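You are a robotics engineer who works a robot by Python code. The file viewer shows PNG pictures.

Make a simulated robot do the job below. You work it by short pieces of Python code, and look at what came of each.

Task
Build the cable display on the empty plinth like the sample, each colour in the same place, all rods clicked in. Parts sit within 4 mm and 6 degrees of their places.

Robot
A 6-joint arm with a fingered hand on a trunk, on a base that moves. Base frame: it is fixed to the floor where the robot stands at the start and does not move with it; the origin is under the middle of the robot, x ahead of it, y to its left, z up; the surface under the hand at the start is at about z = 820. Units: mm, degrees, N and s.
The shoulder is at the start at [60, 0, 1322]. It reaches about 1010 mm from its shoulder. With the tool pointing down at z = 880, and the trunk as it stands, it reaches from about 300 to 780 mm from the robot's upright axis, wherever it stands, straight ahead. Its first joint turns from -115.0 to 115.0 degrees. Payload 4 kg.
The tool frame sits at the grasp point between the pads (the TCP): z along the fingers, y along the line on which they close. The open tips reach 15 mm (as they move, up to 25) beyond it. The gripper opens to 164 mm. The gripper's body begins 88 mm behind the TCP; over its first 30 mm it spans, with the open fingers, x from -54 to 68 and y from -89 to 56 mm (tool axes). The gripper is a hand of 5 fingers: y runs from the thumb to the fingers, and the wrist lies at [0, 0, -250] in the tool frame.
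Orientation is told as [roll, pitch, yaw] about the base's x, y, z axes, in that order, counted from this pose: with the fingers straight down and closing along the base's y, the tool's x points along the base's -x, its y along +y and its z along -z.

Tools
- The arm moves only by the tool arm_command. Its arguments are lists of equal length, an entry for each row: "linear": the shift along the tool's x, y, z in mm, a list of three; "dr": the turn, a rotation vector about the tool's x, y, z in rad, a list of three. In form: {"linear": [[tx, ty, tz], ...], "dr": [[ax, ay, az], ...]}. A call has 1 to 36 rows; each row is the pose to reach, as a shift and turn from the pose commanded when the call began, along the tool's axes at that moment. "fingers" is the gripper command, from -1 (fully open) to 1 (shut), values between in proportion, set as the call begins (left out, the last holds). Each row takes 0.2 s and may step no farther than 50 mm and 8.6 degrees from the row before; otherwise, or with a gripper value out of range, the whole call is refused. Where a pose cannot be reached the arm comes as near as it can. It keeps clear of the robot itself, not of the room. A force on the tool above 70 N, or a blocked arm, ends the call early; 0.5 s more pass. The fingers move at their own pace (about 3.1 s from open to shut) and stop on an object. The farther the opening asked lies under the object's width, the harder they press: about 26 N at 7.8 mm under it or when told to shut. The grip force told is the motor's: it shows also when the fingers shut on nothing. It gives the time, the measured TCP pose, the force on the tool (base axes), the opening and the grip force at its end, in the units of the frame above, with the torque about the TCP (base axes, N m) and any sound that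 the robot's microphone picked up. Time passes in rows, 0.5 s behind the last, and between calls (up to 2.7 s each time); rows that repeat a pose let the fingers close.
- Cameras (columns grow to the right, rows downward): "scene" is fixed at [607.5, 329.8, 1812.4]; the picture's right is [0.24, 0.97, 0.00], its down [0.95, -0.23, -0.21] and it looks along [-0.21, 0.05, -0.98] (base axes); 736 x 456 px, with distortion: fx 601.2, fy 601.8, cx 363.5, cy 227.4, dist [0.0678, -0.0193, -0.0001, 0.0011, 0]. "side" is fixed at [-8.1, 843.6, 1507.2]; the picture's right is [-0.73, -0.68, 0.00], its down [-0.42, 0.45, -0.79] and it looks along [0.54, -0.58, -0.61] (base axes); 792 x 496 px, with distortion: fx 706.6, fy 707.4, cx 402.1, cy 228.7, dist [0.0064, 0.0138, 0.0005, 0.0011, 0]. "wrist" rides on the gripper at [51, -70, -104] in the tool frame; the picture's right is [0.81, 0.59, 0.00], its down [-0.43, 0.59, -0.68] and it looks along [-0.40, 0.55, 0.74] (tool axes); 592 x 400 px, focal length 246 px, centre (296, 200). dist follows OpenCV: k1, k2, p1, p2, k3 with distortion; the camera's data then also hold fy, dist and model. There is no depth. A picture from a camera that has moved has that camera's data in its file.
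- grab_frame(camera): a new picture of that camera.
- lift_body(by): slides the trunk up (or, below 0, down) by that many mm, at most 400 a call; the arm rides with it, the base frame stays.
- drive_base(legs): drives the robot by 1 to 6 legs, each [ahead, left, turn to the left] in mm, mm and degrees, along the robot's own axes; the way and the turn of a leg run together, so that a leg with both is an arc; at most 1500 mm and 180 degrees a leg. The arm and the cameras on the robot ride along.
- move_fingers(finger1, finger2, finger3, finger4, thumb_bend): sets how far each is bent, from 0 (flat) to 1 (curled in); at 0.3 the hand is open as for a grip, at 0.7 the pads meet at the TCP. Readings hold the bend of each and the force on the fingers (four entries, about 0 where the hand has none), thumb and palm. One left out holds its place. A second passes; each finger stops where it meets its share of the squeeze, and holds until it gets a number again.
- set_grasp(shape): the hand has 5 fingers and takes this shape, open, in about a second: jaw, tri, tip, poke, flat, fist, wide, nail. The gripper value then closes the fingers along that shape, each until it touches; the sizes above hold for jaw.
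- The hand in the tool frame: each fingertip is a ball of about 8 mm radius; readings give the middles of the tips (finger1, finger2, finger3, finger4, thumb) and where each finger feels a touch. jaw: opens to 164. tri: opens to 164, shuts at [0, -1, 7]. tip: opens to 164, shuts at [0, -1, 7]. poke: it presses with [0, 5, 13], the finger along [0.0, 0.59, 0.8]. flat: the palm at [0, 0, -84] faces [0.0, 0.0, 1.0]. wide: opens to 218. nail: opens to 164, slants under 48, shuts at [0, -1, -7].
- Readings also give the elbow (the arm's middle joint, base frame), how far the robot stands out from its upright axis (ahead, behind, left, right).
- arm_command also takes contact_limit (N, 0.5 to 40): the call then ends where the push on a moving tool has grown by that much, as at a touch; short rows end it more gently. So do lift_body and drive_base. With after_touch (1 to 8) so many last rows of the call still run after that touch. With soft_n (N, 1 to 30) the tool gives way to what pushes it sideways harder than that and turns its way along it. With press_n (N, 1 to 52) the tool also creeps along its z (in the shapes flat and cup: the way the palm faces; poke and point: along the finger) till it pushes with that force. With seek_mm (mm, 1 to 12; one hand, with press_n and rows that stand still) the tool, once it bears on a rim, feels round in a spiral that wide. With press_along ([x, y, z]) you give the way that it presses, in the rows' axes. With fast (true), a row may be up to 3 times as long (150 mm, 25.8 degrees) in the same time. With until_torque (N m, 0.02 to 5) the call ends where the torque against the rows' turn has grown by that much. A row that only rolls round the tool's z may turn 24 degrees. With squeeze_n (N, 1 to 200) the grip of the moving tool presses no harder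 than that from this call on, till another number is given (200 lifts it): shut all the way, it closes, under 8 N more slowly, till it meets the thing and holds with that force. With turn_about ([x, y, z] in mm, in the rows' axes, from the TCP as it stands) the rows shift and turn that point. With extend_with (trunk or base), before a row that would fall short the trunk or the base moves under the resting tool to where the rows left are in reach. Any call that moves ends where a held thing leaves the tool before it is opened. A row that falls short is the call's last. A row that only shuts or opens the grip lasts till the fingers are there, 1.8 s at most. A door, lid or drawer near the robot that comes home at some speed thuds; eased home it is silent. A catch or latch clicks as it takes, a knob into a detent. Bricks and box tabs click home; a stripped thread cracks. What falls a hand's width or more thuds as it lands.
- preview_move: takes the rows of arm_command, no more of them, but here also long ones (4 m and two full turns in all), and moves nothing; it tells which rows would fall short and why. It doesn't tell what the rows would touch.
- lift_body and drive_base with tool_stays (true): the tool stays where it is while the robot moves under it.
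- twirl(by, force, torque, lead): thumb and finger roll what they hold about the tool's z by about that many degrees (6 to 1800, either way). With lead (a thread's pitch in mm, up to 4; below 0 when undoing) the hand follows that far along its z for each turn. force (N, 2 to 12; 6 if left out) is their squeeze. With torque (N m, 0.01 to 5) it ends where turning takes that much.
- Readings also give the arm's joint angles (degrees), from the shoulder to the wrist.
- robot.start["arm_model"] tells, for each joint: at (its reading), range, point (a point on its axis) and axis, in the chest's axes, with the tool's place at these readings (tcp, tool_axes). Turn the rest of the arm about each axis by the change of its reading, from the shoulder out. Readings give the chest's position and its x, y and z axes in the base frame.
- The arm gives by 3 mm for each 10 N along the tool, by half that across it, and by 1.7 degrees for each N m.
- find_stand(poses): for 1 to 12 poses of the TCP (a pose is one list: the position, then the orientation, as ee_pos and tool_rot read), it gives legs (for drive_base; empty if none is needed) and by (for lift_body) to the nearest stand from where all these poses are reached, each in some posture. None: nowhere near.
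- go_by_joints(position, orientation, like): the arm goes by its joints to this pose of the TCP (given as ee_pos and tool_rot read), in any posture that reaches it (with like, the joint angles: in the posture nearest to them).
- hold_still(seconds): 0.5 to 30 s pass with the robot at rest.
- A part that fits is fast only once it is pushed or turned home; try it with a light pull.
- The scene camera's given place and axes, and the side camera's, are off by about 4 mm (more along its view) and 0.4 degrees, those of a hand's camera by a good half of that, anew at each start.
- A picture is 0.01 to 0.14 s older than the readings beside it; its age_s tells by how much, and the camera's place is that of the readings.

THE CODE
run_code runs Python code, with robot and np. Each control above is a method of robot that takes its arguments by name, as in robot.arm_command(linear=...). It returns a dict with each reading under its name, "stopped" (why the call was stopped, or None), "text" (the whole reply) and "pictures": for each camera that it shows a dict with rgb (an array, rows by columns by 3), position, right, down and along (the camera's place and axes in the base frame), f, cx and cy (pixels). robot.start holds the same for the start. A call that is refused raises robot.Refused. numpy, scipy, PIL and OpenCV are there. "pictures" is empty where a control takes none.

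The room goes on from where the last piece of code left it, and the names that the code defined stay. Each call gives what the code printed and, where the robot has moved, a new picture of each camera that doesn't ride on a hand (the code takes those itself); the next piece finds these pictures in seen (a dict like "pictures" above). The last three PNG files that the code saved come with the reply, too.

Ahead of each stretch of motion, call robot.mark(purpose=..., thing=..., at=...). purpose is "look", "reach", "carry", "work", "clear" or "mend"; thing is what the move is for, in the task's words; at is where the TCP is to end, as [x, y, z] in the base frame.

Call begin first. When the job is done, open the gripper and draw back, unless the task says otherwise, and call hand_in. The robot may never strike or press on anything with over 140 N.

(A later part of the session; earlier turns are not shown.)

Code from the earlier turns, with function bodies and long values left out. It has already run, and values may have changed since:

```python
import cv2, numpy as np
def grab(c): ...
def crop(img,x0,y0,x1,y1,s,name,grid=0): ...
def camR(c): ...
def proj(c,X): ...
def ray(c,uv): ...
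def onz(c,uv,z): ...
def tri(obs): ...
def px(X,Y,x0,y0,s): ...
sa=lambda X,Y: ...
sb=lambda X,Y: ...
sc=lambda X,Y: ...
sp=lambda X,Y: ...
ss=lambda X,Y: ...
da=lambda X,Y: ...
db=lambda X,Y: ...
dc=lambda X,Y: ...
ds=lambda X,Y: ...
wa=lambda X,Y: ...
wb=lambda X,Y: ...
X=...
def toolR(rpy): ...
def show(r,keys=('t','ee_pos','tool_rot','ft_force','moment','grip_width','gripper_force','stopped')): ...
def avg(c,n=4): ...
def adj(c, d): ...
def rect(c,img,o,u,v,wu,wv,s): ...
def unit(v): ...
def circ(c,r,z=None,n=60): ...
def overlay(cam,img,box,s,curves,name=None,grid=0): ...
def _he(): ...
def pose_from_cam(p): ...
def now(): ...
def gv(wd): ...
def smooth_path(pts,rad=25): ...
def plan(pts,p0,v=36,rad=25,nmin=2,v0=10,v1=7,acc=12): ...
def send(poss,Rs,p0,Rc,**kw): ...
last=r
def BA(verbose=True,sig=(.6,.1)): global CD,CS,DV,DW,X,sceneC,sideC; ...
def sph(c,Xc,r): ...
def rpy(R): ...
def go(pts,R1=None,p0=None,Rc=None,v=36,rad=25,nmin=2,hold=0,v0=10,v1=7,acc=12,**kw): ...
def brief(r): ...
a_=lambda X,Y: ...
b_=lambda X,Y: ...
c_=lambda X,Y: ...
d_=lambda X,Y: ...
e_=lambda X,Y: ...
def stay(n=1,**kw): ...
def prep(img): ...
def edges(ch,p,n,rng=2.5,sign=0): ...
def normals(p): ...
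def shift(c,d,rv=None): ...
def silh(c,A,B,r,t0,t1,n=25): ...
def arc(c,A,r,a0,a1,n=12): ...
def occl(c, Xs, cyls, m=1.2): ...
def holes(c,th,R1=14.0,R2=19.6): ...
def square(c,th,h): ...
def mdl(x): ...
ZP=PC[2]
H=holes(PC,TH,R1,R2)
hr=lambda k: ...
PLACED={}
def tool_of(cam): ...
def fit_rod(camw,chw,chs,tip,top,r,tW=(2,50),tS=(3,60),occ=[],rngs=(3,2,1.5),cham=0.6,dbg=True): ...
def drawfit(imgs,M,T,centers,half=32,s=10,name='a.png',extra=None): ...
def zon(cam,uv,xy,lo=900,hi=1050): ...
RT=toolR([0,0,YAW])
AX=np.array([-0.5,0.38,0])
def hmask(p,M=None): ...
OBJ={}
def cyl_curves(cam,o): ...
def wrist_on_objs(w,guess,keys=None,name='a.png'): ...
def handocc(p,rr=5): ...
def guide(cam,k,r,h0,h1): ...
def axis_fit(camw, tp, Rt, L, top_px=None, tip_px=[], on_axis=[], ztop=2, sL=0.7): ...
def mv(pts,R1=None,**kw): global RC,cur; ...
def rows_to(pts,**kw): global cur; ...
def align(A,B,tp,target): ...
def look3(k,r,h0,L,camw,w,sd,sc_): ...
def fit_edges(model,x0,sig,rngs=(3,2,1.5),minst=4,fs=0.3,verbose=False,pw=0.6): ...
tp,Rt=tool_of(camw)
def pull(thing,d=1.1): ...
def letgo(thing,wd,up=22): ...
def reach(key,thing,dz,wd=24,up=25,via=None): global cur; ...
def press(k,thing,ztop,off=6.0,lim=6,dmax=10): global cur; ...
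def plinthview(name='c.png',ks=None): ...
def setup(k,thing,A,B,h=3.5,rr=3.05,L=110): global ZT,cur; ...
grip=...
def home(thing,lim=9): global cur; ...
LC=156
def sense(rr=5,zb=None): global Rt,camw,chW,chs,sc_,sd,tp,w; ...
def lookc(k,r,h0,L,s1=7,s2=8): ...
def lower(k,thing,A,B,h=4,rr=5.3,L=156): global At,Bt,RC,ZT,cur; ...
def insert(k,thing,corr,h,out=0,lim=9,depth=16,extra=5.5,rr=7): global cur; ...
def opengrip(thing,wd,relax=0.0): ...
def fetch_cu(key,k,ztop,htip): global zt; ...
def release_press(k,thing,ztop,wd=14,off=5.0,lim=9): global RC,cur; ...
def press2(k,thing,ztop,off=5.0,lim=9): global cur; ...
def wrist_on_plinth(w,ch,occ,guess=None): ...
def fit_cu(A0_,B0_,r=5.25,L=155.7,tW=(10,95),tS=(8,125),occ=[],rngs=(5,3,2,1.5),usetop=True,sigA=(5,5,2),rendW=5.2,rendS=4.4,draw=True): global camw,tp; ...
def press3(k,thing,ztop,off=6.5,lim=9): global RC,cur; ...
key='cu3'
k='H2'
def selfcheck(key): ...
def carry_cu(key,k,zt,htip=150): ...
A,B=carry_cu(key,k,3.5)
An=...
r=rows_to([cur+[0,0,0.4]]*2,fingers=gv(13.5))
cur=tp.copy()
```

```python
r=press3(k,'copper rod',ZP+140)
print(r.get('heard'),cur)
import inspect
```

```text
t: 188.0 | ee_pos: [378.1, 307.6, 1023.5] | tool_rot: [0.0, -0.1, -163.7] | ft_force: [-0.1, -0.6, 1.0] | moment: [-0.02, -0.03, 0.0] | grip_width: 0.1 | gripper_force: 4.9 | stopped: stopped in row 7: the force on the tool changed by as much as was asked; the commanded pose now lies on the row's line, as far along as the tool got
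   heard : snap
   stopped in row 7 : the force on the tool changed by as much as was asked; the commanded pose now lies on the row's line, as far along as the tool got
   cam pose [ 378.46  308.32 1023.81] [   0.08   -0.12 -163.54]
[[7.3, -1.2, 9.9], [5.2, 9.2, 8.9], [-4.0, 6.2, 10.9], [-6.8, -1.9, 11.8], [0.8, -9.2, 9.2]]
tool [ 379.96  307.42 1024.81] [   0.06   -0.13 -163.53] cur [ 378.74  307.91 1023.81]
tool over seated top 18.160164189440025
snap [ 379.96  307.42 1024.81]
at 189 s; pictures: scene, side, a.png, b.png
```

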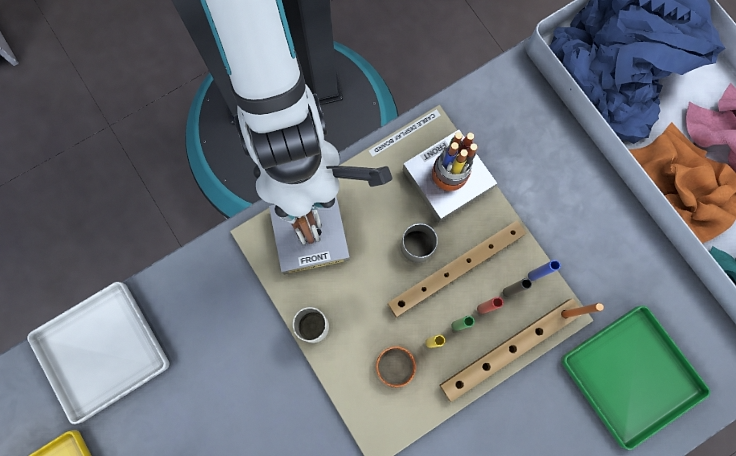

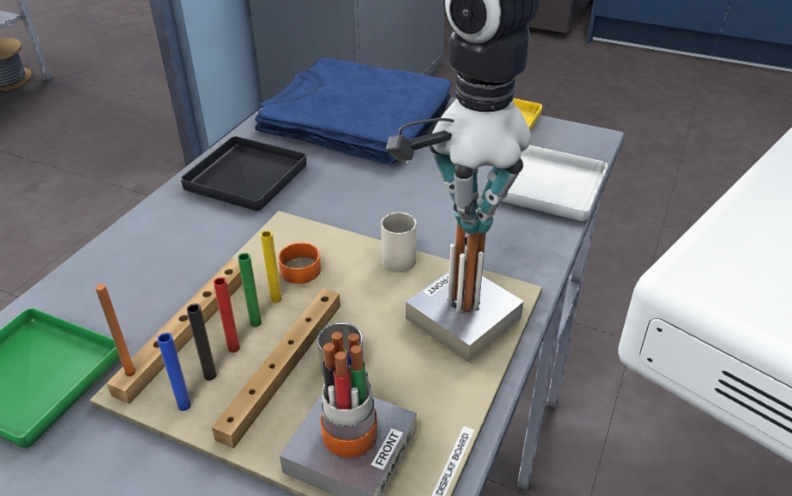

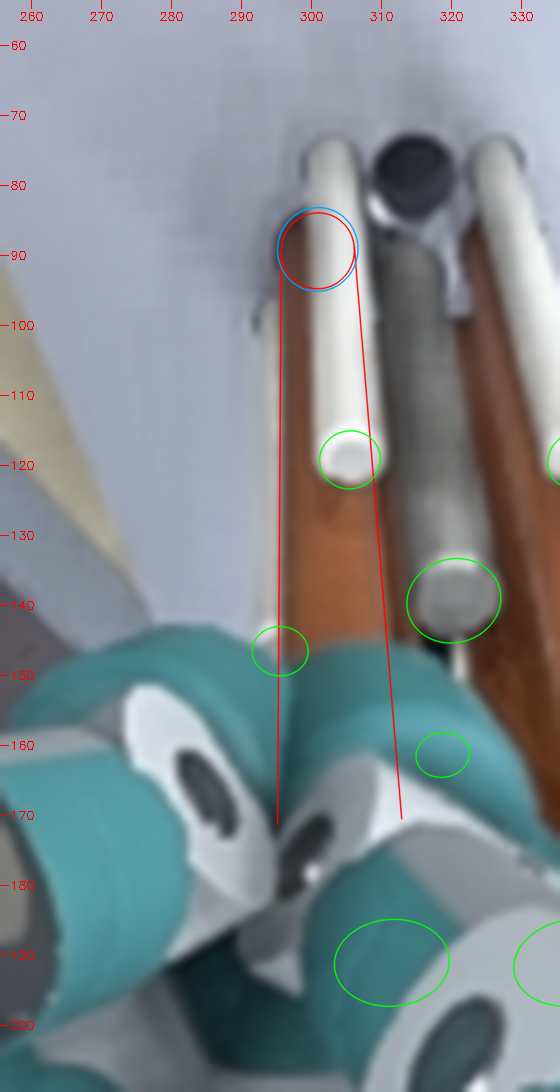

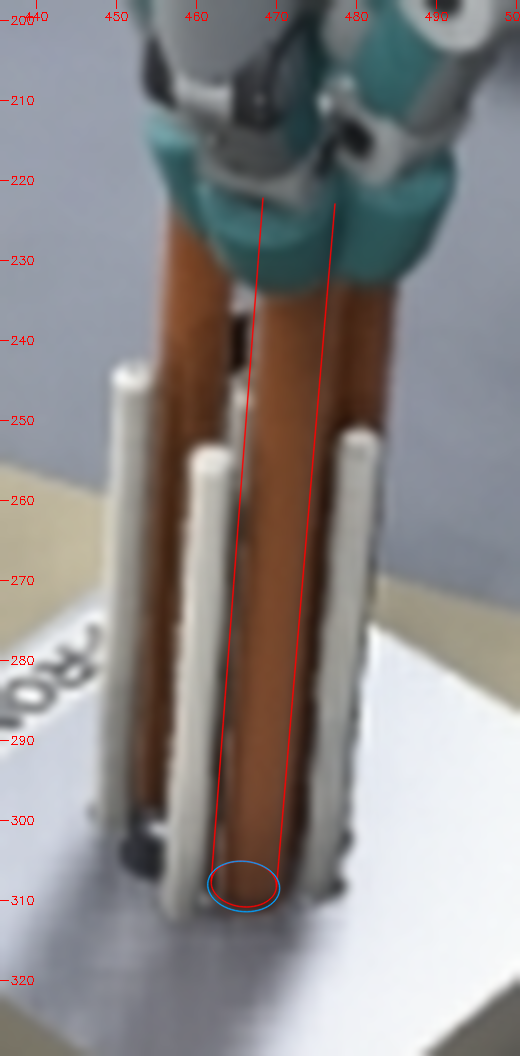

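```python
PLACED[k]=(H[k][0],H[k][1],ZP,ZP+140,5.25)
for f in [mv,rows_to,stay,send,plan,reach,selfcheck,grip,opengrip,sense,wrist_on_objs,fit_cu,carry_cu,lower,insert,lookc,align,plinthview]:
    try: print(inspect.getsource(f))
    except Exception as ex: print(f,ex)
print(OBJ); print(X)
```

```text
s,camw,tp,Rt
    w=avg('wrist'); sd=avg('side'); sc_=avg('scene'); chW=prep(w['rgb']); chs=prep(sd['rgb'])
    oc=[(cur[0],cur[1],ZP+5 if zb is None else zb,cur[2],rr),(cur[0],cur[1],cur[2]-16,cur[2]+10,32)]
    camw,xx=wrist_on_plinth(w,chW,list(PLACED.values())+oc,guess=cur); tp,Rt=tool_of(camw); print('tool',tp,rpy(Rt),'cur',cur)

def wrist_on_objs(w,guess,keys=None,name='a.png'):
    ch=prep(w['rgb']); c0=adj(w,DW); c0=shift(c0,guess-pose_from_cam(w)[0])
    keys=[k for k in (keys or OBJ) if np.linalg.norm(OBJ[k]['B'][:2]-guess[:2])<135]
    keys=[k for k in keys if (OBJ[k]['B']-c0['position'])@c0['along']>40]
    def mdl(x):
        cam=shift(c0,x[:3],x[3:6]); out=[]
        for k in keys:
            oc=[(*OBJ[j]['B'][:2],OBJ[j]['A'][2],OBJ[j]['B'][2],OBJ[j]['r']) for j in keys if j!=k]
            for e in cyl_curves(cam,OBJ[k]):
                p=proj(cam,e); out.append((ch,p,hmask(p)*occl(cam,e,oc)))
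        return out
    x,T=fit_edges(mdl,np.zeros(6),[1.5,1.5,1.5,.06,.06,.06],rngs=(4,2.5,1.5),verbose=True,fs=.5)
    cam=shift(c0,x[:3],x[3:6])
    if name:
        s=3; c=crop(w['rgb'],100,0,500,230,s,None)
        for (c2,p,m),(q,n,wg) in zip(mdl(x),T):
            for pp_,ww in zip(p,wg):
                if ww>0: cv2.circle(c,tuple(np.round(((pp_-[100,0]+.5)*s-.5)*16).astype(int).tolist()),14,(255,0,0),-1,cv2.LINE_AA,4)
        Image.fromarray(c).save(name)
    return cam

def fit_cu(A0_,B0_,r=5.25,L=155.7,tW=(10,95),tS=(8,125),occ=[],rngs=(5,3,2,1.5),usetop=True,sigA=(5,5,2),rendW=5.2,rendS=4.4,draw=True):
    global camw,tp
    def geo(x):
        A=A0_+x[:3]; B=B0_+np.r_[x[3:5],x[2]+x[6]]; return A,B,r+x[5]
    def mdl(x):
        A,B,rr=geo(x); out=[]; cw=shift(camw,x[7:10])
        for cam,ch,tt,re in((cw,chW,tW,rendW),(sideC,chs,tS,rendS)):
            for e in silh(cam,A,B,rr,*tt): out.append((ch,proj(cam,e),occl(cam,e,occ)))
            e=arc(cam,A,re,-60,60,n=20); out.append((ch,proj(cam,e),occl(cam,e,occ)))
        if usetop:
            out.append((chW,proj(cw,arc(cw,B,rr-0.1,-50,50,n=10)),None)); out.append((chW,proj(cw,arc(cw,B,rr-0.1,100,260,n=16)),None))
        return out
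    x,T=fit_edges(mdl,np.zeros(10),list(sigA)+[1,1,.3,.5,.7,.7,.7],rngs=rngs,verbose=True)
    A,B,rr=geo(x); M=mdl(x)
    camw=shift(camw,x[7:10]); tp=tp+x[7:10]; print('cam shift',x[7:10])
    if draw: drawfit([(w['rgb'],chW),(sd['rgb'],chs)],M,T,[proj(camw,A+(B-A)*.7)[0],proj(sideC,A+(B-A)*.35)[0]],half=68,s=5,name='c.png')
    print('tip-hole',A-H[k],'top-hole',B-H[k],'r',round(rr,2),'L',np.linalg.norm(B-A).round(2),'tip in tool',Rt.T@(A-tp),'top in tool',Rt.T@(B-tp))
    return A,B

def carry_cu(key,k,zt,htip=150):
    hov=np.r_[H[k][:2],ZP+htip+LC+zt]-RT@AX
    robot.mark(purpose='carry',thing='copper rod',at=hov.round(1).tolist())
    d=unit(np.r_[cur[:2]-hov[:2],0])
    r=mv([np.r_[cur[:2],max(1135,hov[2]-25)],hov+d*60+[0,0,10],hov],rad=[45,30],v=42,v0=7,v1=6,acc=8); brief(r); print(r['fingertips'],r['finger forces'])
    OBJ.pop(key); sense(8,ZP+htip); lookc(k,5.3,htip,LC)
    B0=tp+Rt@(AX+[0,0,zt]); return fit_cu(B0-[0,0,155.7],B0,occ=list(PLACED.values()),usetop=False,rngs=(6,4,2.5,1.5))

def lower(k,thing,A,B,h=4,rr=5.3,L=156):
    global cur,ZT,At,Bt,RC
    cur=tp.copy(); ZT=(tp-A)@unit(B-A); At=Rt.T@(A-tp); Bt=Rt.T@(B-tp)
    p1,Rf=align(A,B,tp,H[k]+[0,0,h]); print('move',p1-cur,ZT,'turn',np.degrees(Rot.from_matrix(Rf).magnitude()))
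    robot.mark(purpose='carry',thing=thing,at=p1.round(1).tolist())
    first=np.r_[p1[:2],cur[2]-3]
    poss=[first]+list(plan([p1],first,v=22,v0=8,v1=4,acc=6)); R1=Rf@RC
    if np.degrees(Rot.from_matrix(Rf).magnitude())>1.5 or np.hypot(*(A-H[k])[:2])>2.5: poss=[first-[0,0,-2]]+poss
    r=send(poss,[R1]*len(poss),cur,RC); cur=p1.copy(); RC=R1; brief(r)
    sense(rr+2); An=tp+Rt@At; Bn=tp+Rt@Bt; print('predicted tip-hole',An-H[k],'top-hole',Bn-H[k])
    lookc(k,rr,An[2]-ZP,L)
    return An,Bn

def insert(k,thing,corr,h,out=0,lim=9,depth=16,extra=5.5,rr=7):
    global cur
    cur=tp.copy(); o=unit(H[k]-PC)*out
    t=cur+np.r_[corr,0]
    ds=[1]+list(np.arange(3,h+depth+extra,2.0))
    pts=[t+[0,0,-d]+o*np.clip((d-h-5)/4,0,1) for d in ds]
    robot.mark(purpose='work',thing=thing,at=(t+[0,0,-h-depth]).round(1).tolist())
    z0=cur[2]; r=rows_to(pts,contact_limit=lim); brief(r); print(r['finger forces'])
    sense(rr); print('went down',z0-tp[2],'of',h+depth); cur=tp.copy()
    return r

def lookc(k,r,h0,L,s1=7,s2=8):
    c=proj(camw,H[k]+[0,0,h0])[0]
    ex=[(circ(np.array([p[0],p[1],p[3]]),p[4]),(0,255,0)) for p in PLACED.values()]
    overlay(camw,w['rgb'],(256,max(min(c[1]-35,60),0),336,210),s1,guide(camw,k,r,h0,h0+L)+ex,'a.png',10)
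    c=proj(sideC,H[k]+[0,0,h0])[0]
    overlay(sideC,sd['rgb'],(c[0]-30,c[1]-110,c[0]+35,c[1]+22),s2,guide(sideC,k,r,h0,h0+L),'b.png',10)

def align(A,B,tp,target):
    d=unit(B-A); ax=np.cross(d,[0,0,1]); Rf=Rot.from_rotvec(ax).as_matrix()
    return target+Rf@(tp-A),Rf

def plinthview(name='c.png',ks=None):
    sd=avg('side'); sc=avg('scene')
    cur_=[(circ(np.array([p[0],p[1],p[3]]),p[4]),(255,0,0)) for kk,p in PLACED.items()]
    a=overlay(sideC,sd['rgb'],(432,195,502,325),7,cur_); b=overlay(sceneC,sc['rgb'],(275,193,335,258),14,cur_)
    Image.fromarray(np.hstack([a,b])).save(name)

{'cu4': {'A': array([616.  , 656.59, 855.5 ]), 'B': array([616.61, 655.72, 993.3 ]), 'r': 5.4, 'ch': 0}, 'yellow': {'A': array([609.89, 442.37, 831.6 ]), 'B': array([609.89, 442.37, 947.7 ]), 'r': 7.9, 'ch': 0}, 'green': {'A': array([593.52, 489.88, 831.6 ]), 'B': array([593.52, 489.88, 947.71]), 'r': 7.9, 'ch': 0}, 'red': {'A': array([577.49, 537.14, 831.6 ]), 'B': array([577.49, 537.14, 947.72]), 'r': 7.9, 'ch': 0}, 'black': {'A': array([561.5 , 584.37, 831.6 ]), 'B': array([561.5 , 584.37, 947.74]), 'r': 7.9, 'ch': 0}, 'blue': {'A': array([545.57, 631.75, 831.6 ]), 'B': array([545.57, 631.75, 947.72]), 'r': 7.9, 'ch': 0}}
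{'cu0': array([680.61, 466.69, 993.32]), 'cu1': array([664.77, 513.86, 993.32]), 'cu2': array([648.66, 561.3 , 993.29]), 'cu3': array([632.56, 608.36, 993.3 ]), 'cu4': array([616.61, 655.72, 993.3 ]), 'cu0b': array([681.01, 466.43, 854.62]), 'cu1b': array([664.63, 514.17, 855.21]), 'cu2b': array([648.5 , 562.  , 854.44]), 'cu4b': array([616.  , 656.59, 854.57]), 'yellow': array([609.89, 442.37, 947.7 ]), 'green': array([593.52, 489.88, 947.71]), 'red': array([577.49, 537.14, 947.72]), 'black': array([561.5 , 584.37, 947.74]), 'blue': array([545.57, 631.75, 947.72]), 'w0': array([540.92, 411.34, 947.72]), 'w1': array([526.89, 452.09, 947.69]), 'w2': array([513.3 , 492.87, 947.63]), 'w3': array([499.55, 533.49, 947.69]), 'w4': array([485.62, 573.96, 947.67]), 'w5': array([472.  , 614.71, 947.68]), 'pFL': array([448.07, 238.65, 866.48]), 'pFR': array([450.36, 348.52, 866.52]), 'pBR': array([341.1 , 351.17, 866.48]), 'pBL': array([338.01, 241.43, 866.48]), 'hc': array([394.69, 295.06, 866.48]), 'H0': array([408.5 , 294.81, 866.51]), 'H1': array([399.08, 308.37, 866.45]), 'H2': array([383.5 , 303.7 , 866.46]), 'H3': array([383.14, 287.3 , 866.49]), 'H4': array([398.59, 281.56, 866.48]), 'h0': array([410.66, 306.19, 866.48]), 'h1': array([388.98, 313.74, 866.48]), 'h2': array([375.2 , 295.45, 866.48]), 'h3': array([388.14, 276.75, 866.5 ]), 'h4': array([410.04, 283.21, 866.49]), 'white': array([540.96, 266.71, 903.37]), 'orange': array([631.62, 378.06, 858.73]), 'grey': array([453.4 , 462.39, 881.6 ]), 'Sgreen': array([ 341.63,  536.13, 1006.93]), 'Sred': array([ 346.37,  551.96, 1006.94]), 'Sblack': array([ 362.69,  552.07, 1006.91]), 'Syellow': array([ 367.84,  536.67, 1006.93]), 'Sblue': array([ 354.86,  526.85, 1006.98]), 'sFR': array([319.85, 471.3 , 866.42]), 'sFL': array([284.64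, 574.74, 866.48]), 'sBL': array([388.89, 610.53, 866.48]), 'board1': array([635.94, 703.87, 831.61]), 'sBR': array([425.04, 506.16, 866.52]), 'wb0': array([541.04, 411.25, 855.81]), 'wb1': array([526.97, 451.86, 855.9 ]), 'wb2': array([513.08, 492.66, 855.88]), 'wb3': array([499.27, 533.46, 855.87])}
at 189 s; pictures: none, as the robot has not moved
```

```python
key='cu4';k='H1';g=OBJ[key]['B']
e=reach(key,'copper rod',4.0,wd=28,via=[np.r_[cur[:2],1052],g+[-8,-5,60]]); print(last.get('heard'))
plinthview('c.png'); e2=selfcheck(key)
```

```text
t: 193.2 | ee_pos: [614.8, 656.9, 996.6] | tool_rot: [0.0, -0.2, -163.7] | ft_force: [0.2, -0.7, -0.2] | moment: [-0.03, -0.02, 0.02] | grip_width: 27.3 | gripper_force: 0.1 | stopped: None
   cam pose [614.78 656.21 996.85] [   0.03   -0.13 -163.57]
rms 0.32
tool [615.16 656.58 995.73] [   0.03   -0.13 -163.59] cur [616.98 656.23 997.3 ] top in tool [1.65 0.86 2.43]
None
self: top in tool [1.49 0.49 2.12] top px [298.56 185.28] readings z 4.795496793089683 4.1478379822102625
at 193 s; pictures: scene, side, a.png, b.png, c.png
```

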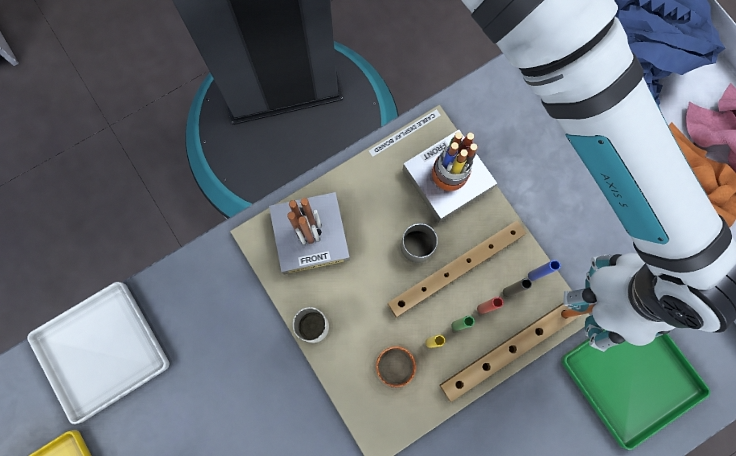

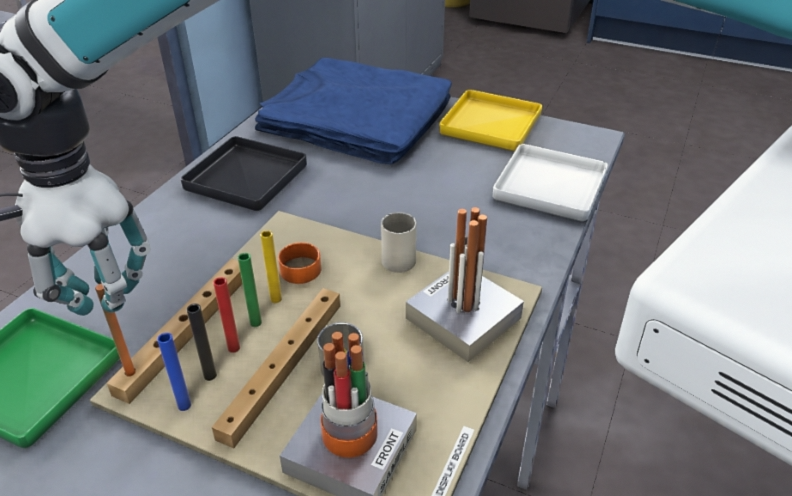

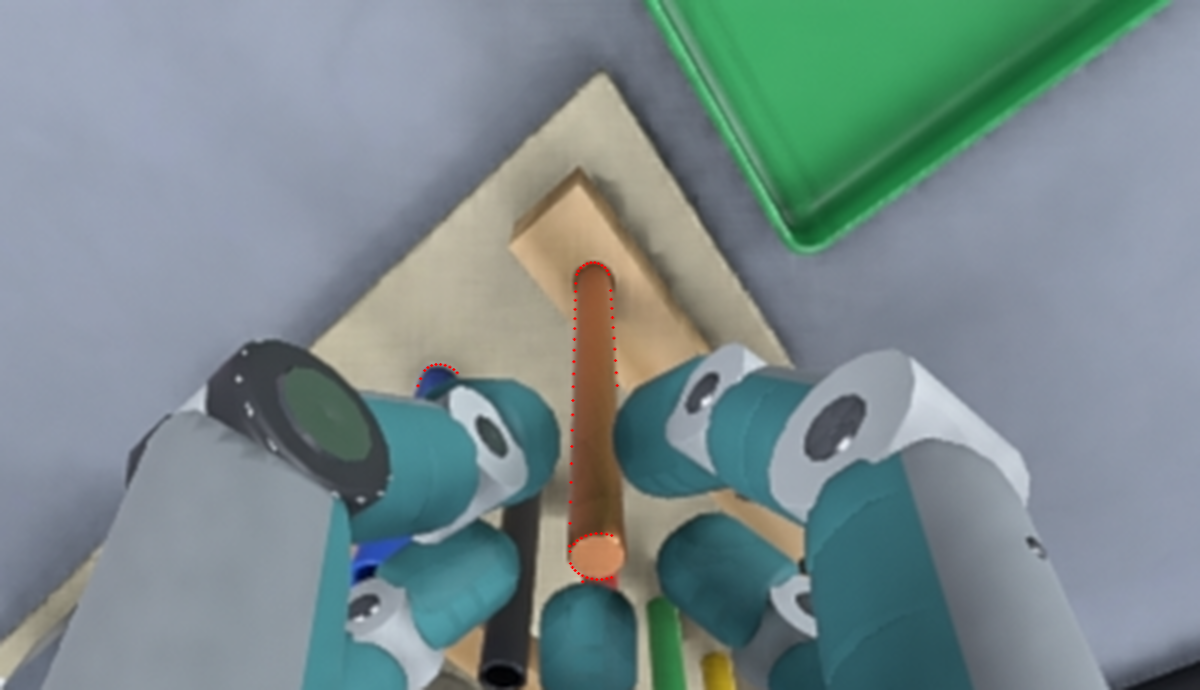

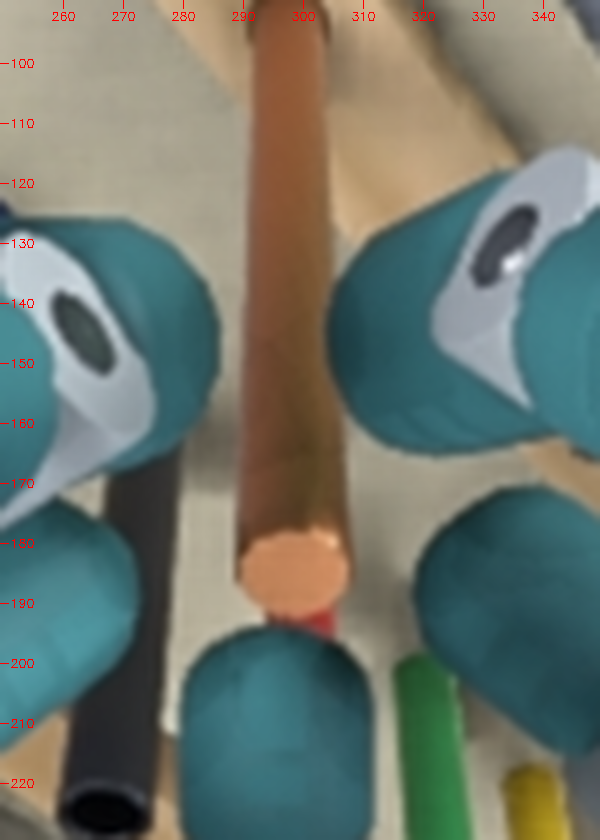

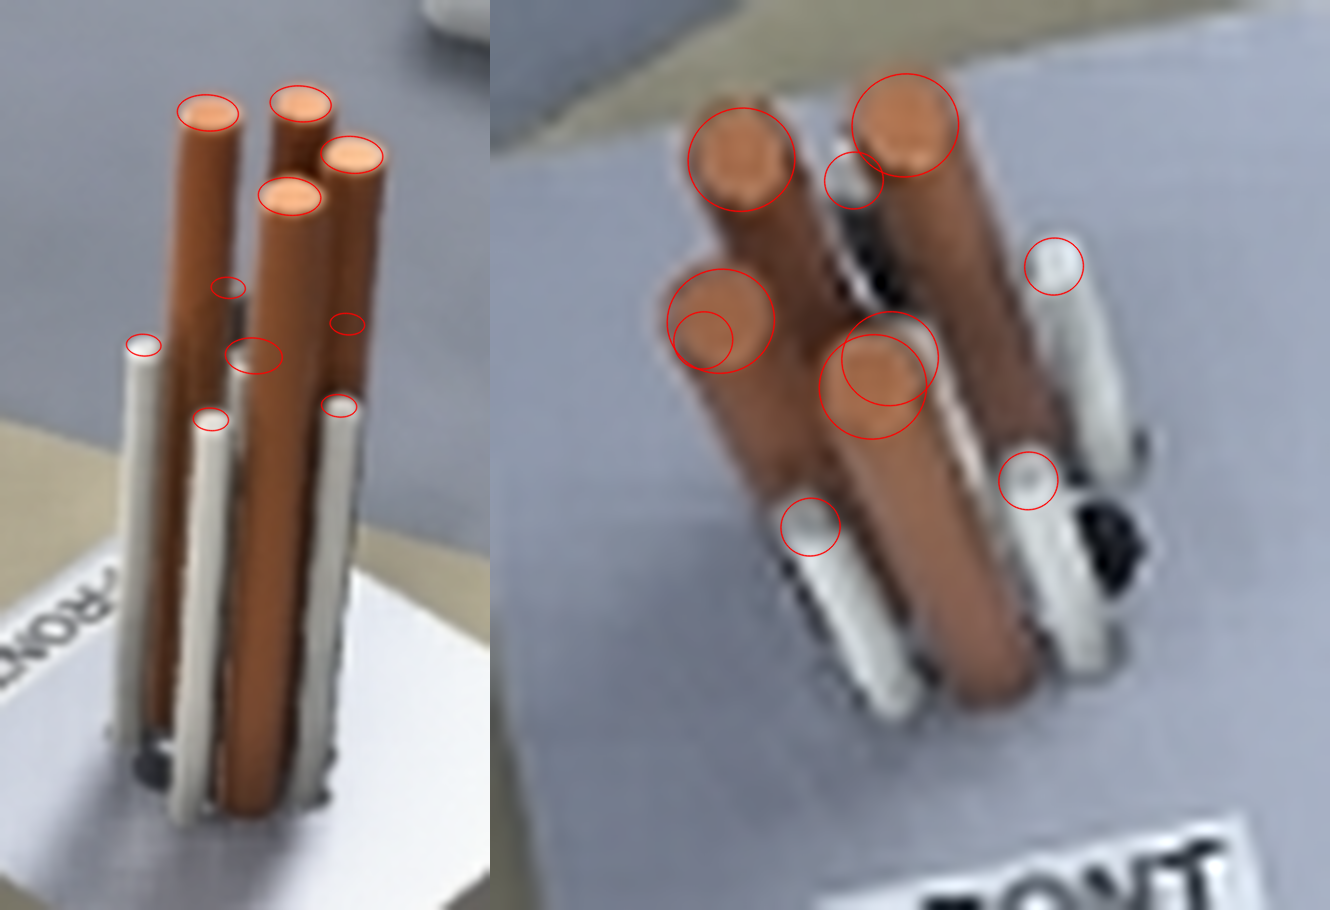

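```python
em=(e+e2)/2; em[2]+=0.3
r=grip('copper rod',em,3.9,1,200)
w=avg('wrist'); crop(w['rgb'],250,90,350,230,6,'b.png',10);
```

```text
GRIP 3.1 26.0 [17.0, 17.6, 19.4, 17.0, 19.9, 0.0] [[10.0, -3.1, 7.3], [7.6, 9.2, 7.1], [-6.8, 8.6, 7.1], [-8.8, -3.0, 6.8], [-0.1, -10.0, 7.5]] [-0.6, -0.3, 0.3] [[6.5, -2.2, 7.2], [3.9, 5.9, 6.6], [-2.7, 4.8, 7.5], [-4.1, -1.6, 7.3], [0.2, -5.6, 6.7]]
at 196 s; pictures: scene, side, b.png
```

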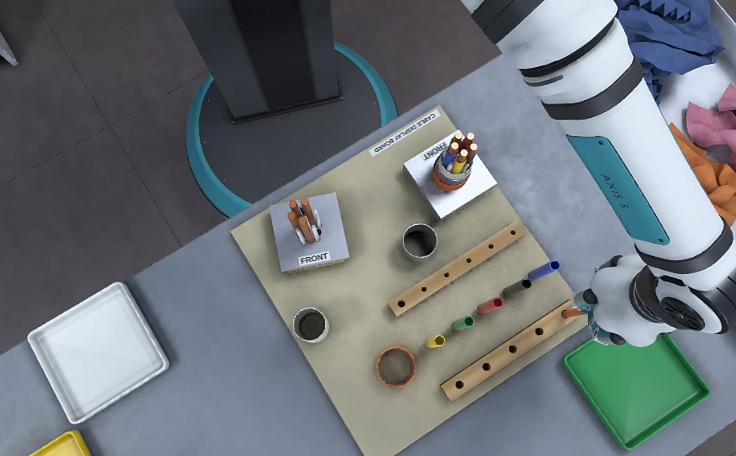

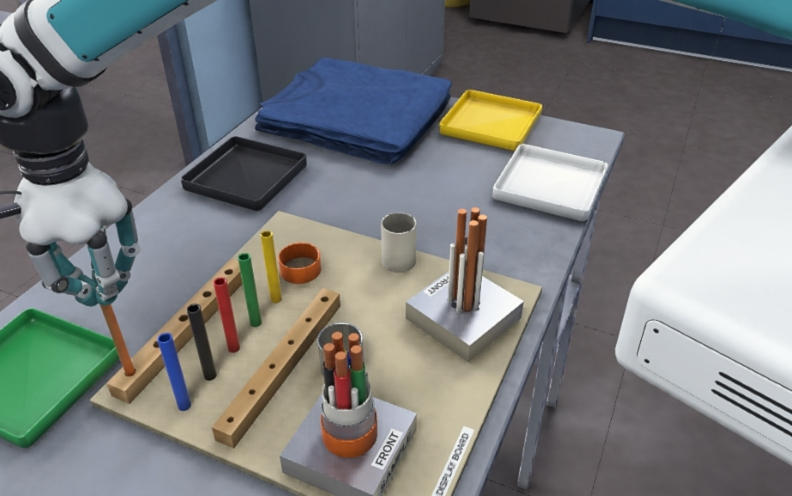

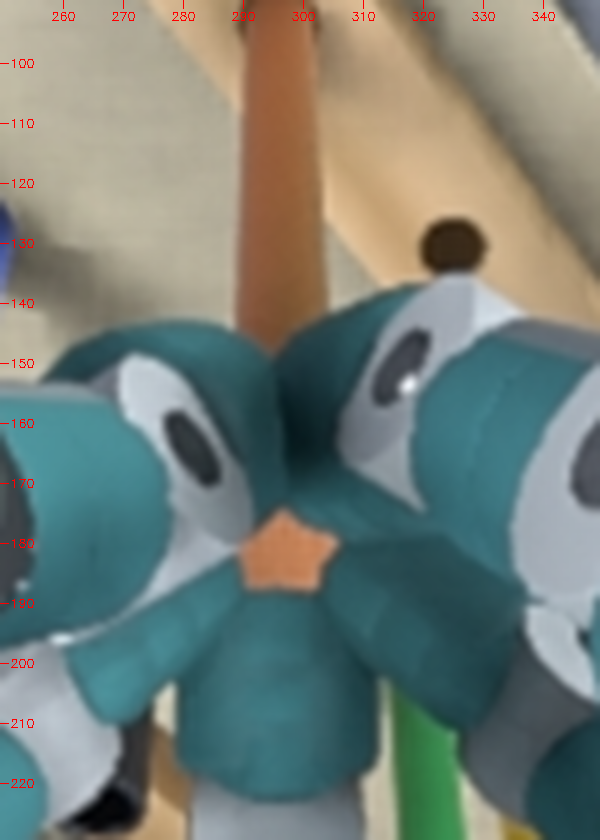

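```python
A,B=carry_cu(key,k,4.0)
```

```text
t: 199.8 | ee_pos: [398.3, 307.5, 1174.2] | tool_rot: [-0.1, -0.1, -163.7] | ft_force: [-0.7, 0.4, -1.8] | moment: [-0.04, 0.0, 0.01] | grip_width: 3.4 | gripper_force: 26.1 | stopped: None
   touch : [[6.0, -1.9, 5.3], [4.2, 5.7, 7.6], [-2.9, 4.9, 7.7], [-4.1, -0.5, 6.4], [1.0, -5.0, 6.0]]
   cam pose [ 400.56  308.14 1175.25] [   0.03   -0.01 -163.51]
[[10.7, -3.1, 6.2], [7.6, 9.2, 7.1], [-6.6, 8.8, 6.9], [-8.8, -3.0, 6.8], [0.2, -9.3, 5.6]] [24.5, 25.3, 27.2, 23.2, 27.2, 0.0]
tool [ 400.85  308.32 1177.13] [   0.02    0.01 -163.5 ] cur [ 399.65  308.63 1176.65]
rms 0.126
cam shift [-0.38 -0.08 -0.04]
tip-hole [ -0.1    0.89 150.15] top-hole [  1.84  -0.21 305.85] r 5.34 L 155.71 tip in tool [ -1.05  -1.17 160.28] top in tool [0.53 0.49 4.58]
at 200 s; pictures: scene, side, a.png, b.png, c.png
```

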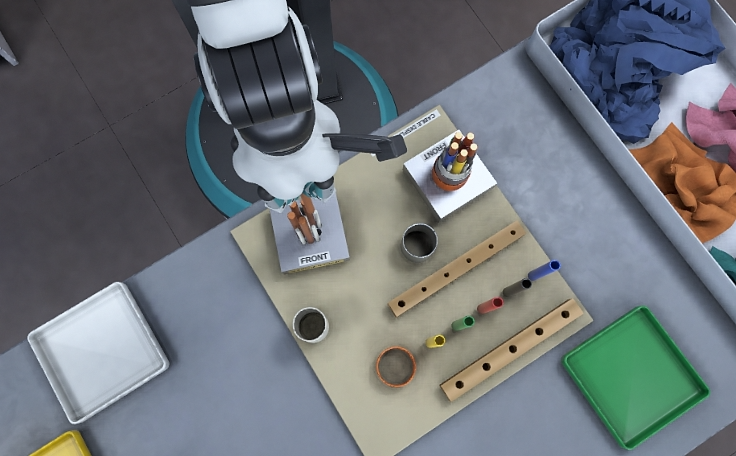

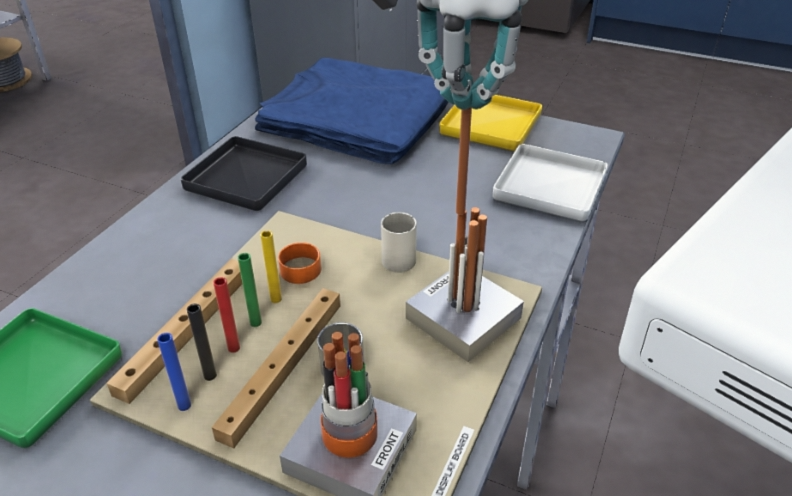

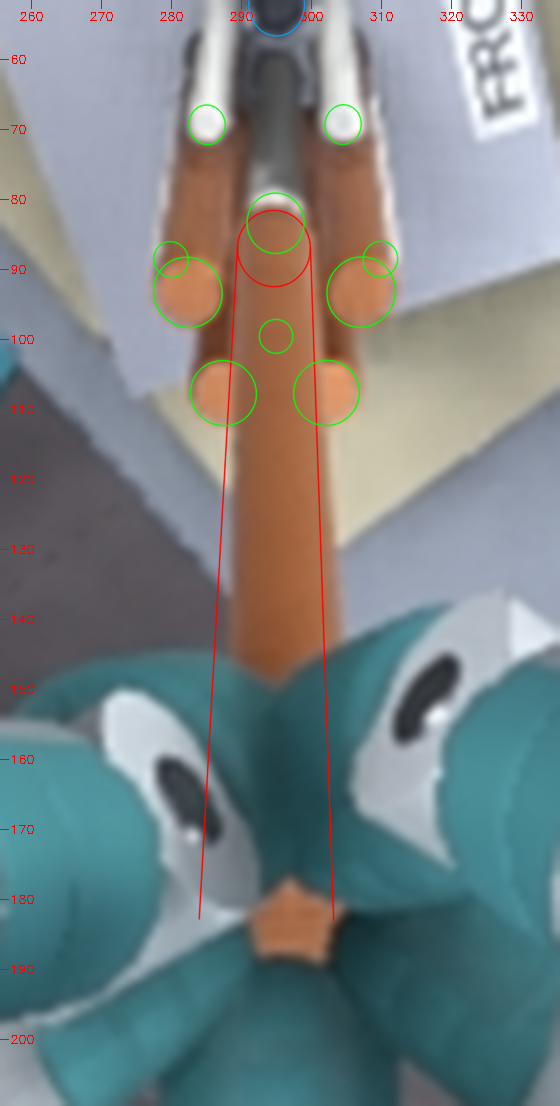

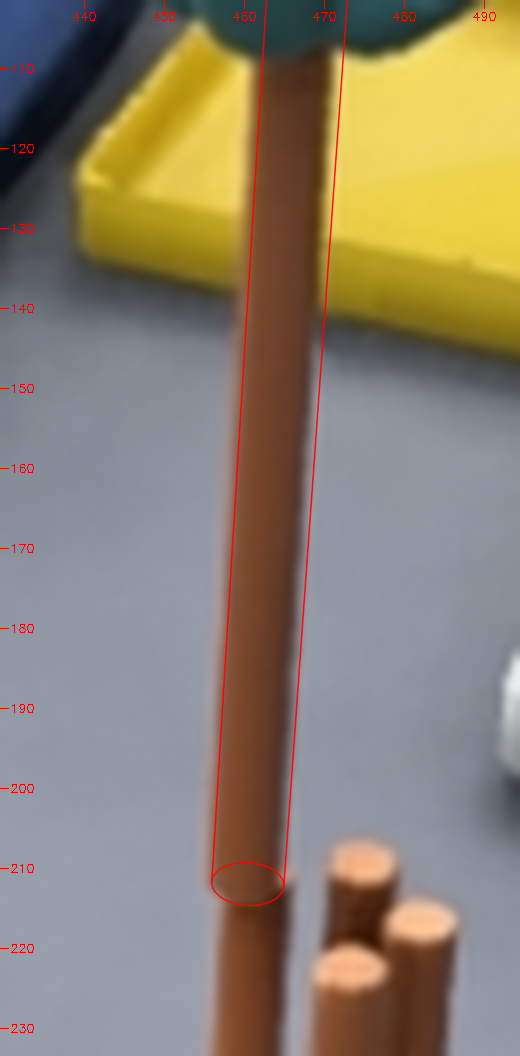

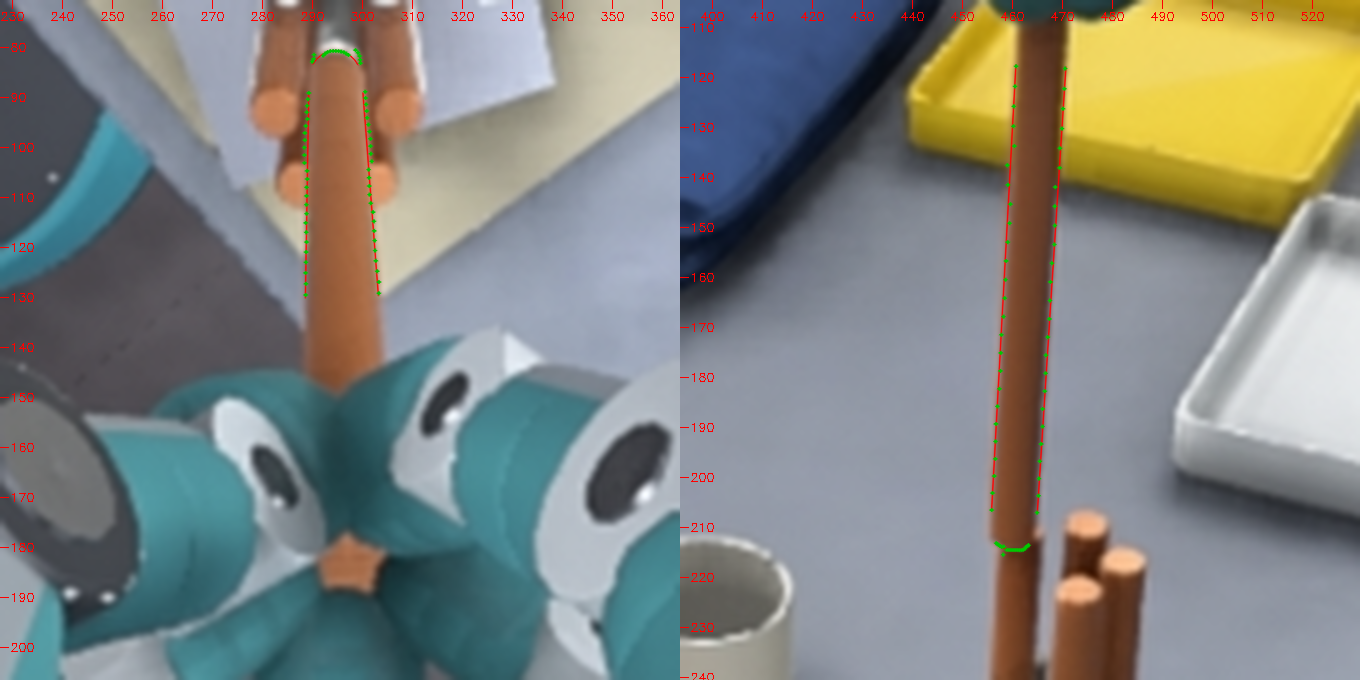

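```python
An,Bn=lower(k,'copper rod',A,B,h=3.5)
```

```text
move [  -1.9     0.24 -146.65] 160.28467338432034 turn 0.8216714121666747
t: 202.5 | ee_pos: [393.6, 310.0, 1029.7] | tool_rot: [0.2, 0.5, -163.7] | ft_force: [-0.3, 0.7, -1.0] | moment: [-0.01, 0.01, 0.03] | grip_width: 3.6 | gripper_force: 25.6 | stopped: None
   touch : [[6.2, -2.5, 6.1], [4.5, 5.9, 7.2], [-2.6, 5.3, 6.5], [-4.8, -1.3, 7.5], [0.7, -4.2, 6.1]]
   cam pose [ 396.12  308.37 1030.63] [   0.46    0.5  -163.55]
tool [ 397.63  308.52 1030.62] [   0.46    0.5  -163.54] cur [ 398.57  308.48 1030.43]
predicted tip-hole [-1.29  0.37  3.68] top-hole [ -0.95   0.04 159.4 ]
at 202 s; pictures: scene, side, a.png, b.png
```

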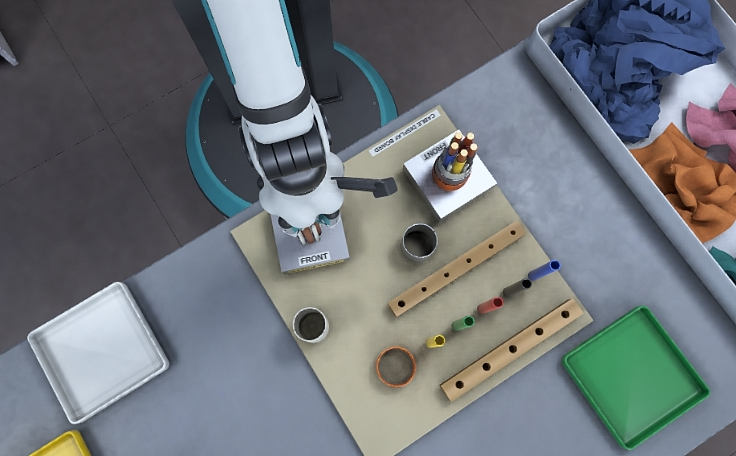

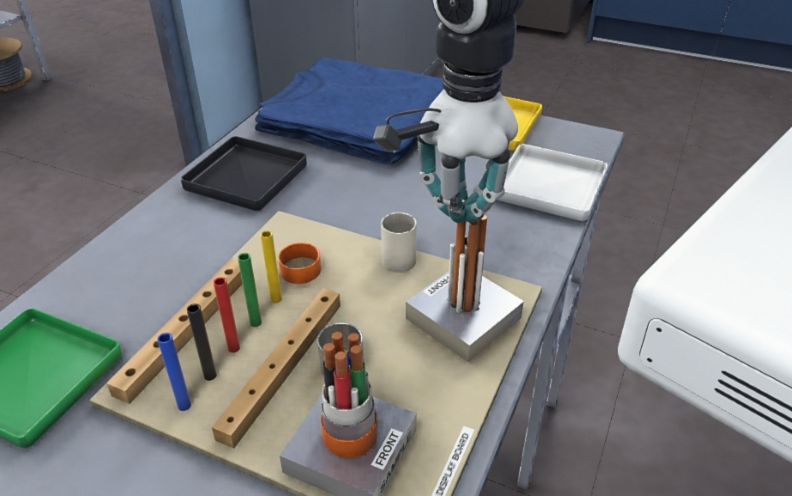

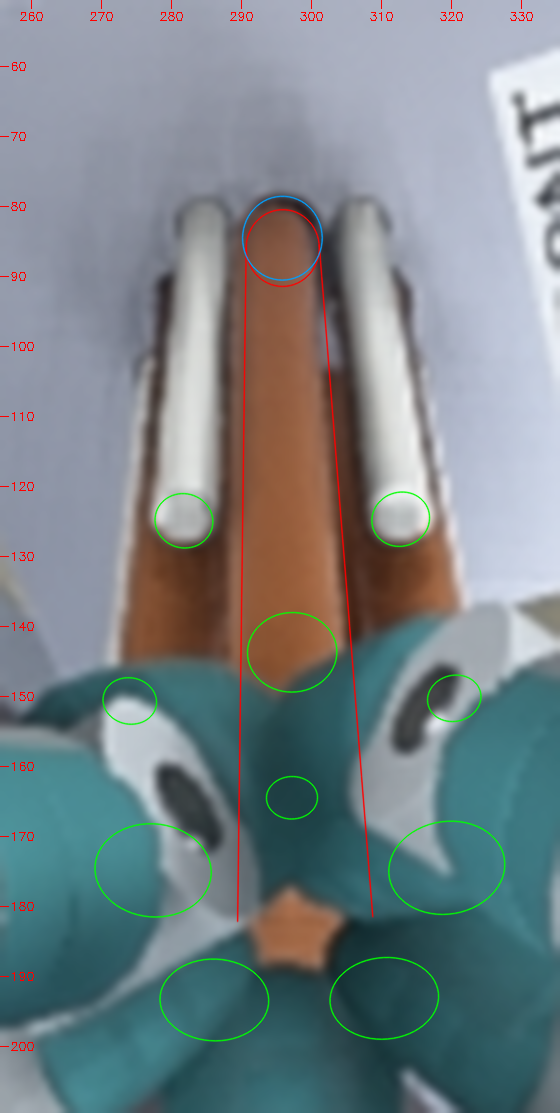

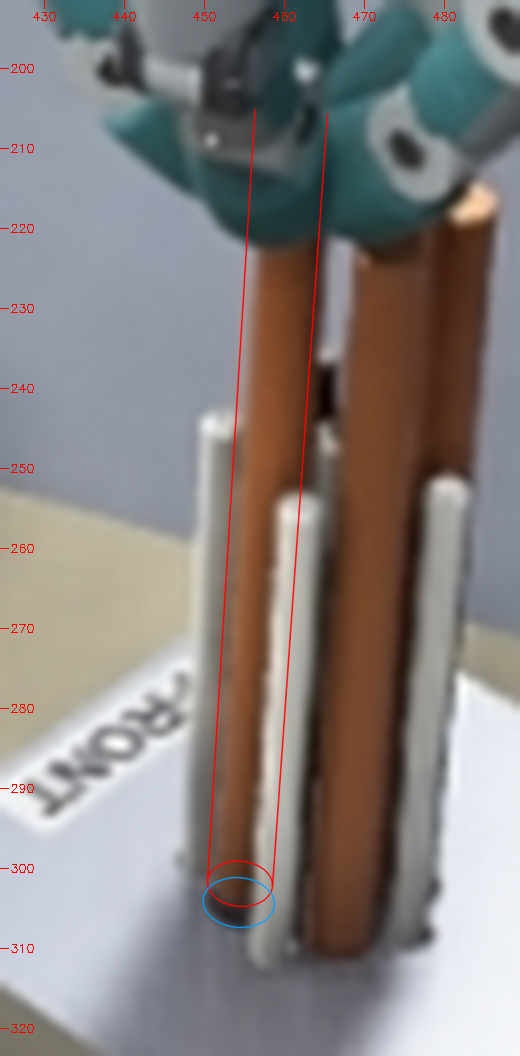

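```python
r=insert(k,'copper rod',-(An-H[k])[:2]*0.95,An[2]-ZP,out=0,lim=3.5,depth=8,extra=3)
An2=tp+Rt@At; print('tip-hole',An2-H[k]); lookc(k,5.3,0,152)
```

```text
STOPPED stopped in row 7: the force on the tool changed by as much as was asked; the commanded pose now lies on the row's line, as far along as the tool got
t: 204.5 | ee_pos: [396.0, 308.3, 1021.1] | tool_rot: [0.3, 0.5, -163.7] | ft_force: [0.2, 0.3, -0.1] | moment: [-0.02, 0.01, 0.0] | grip_width: 3.6 | gripper_force: 25.9 | stopped: stopped in row 7: the force on the tool changed by as much as was asked; the commanded pose now lies on the row's line, as far along as the tool got
   touch : [[5.9, -2.2, 5.7], [3.8, 5.8, 7.2], [-2.9, 5.5, 7.5], [-4.3, -1.0, 7.0], [0.3, -5.0, 6.4]]
   stopped in row 7 : the force on the tool changed by as much as was asked; the commanded pose now lies on the row's line, as far along as the tool got
   cam pose [ 397.26  308.6  1020.93] [   0.51    0.45 -163.62]
[24.8, 27.2, 27.9, 25.6, 26.4, 0.0]
tool [ 398.84  308.44 1021.91] [   0.51    0.45 -163.6 ] cur [ 398.85  308.16 1021.6 ]
went down 8.714820496285597 of 11.684746248712145
tip-hole [-0.17  0.13 -5.03]
at 205 s; pictures: scene, side, a.png, b.png
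```

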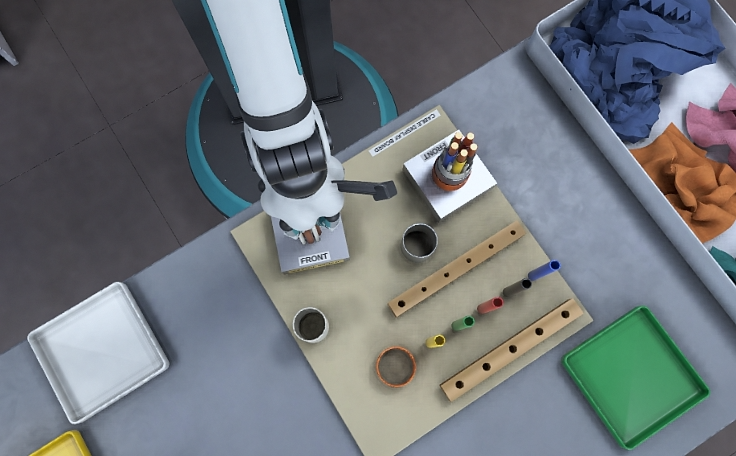

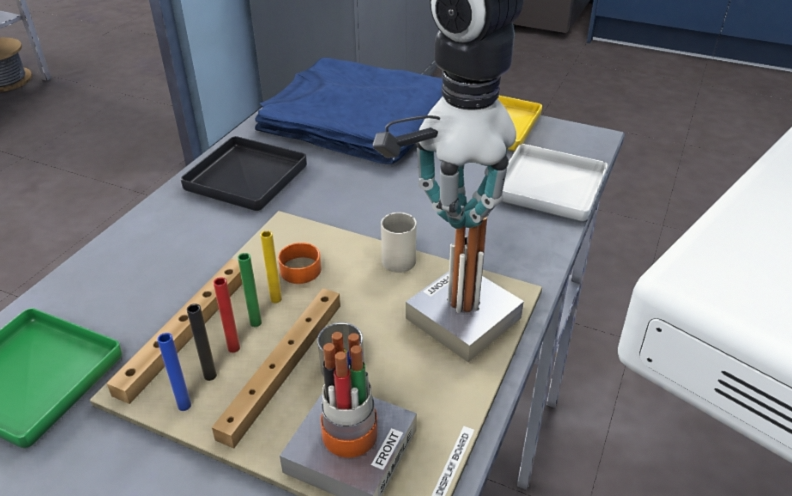

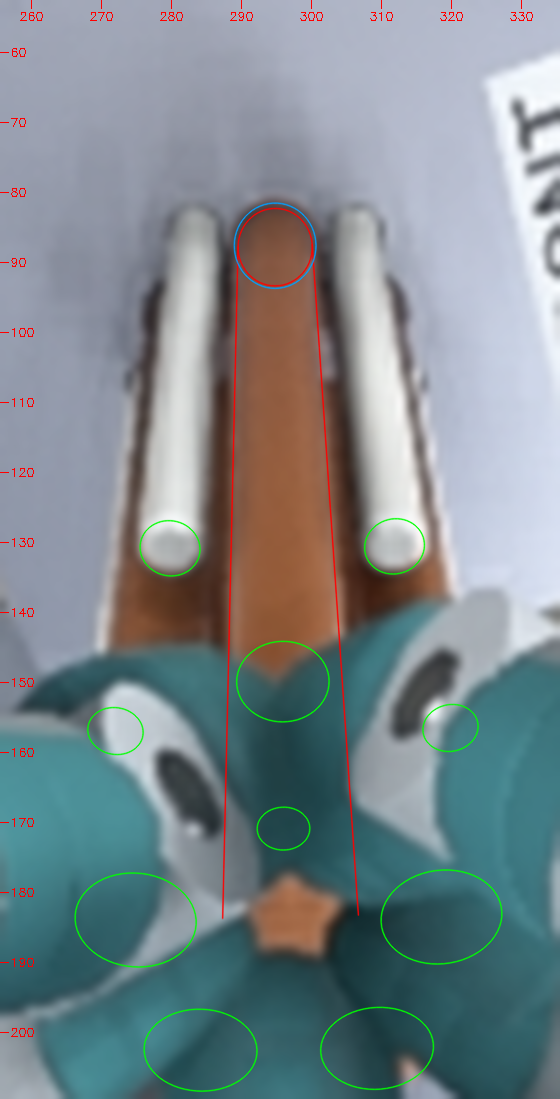

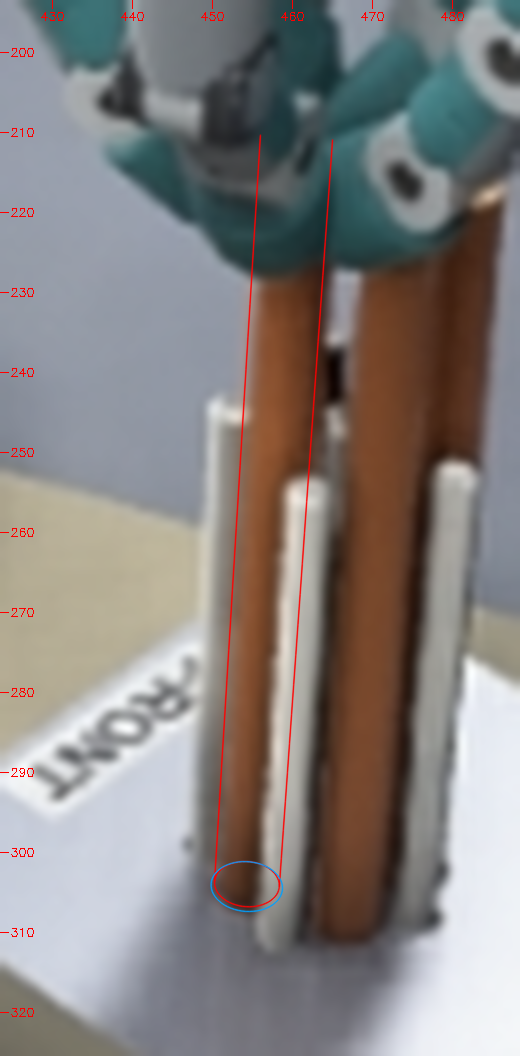

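```python
robot.mark(purpose='work',thing='copper rod',at=[float(v) for v in cur])
r=rows_to([cur+[0,0,0.4]]*2,fingers=gv(13.5))
print(r.get('heard'))
sense(7); cur=tp.copy(); lookc(k,5.3,0,140)
```

```text
None
tool [ 399.81  308.6  1023.28] [   0.54    0.57 -163.55] cur [ 398.84  308.44 1022.31]
at 207 s; pictures: scene, side, a.png, b.png
```

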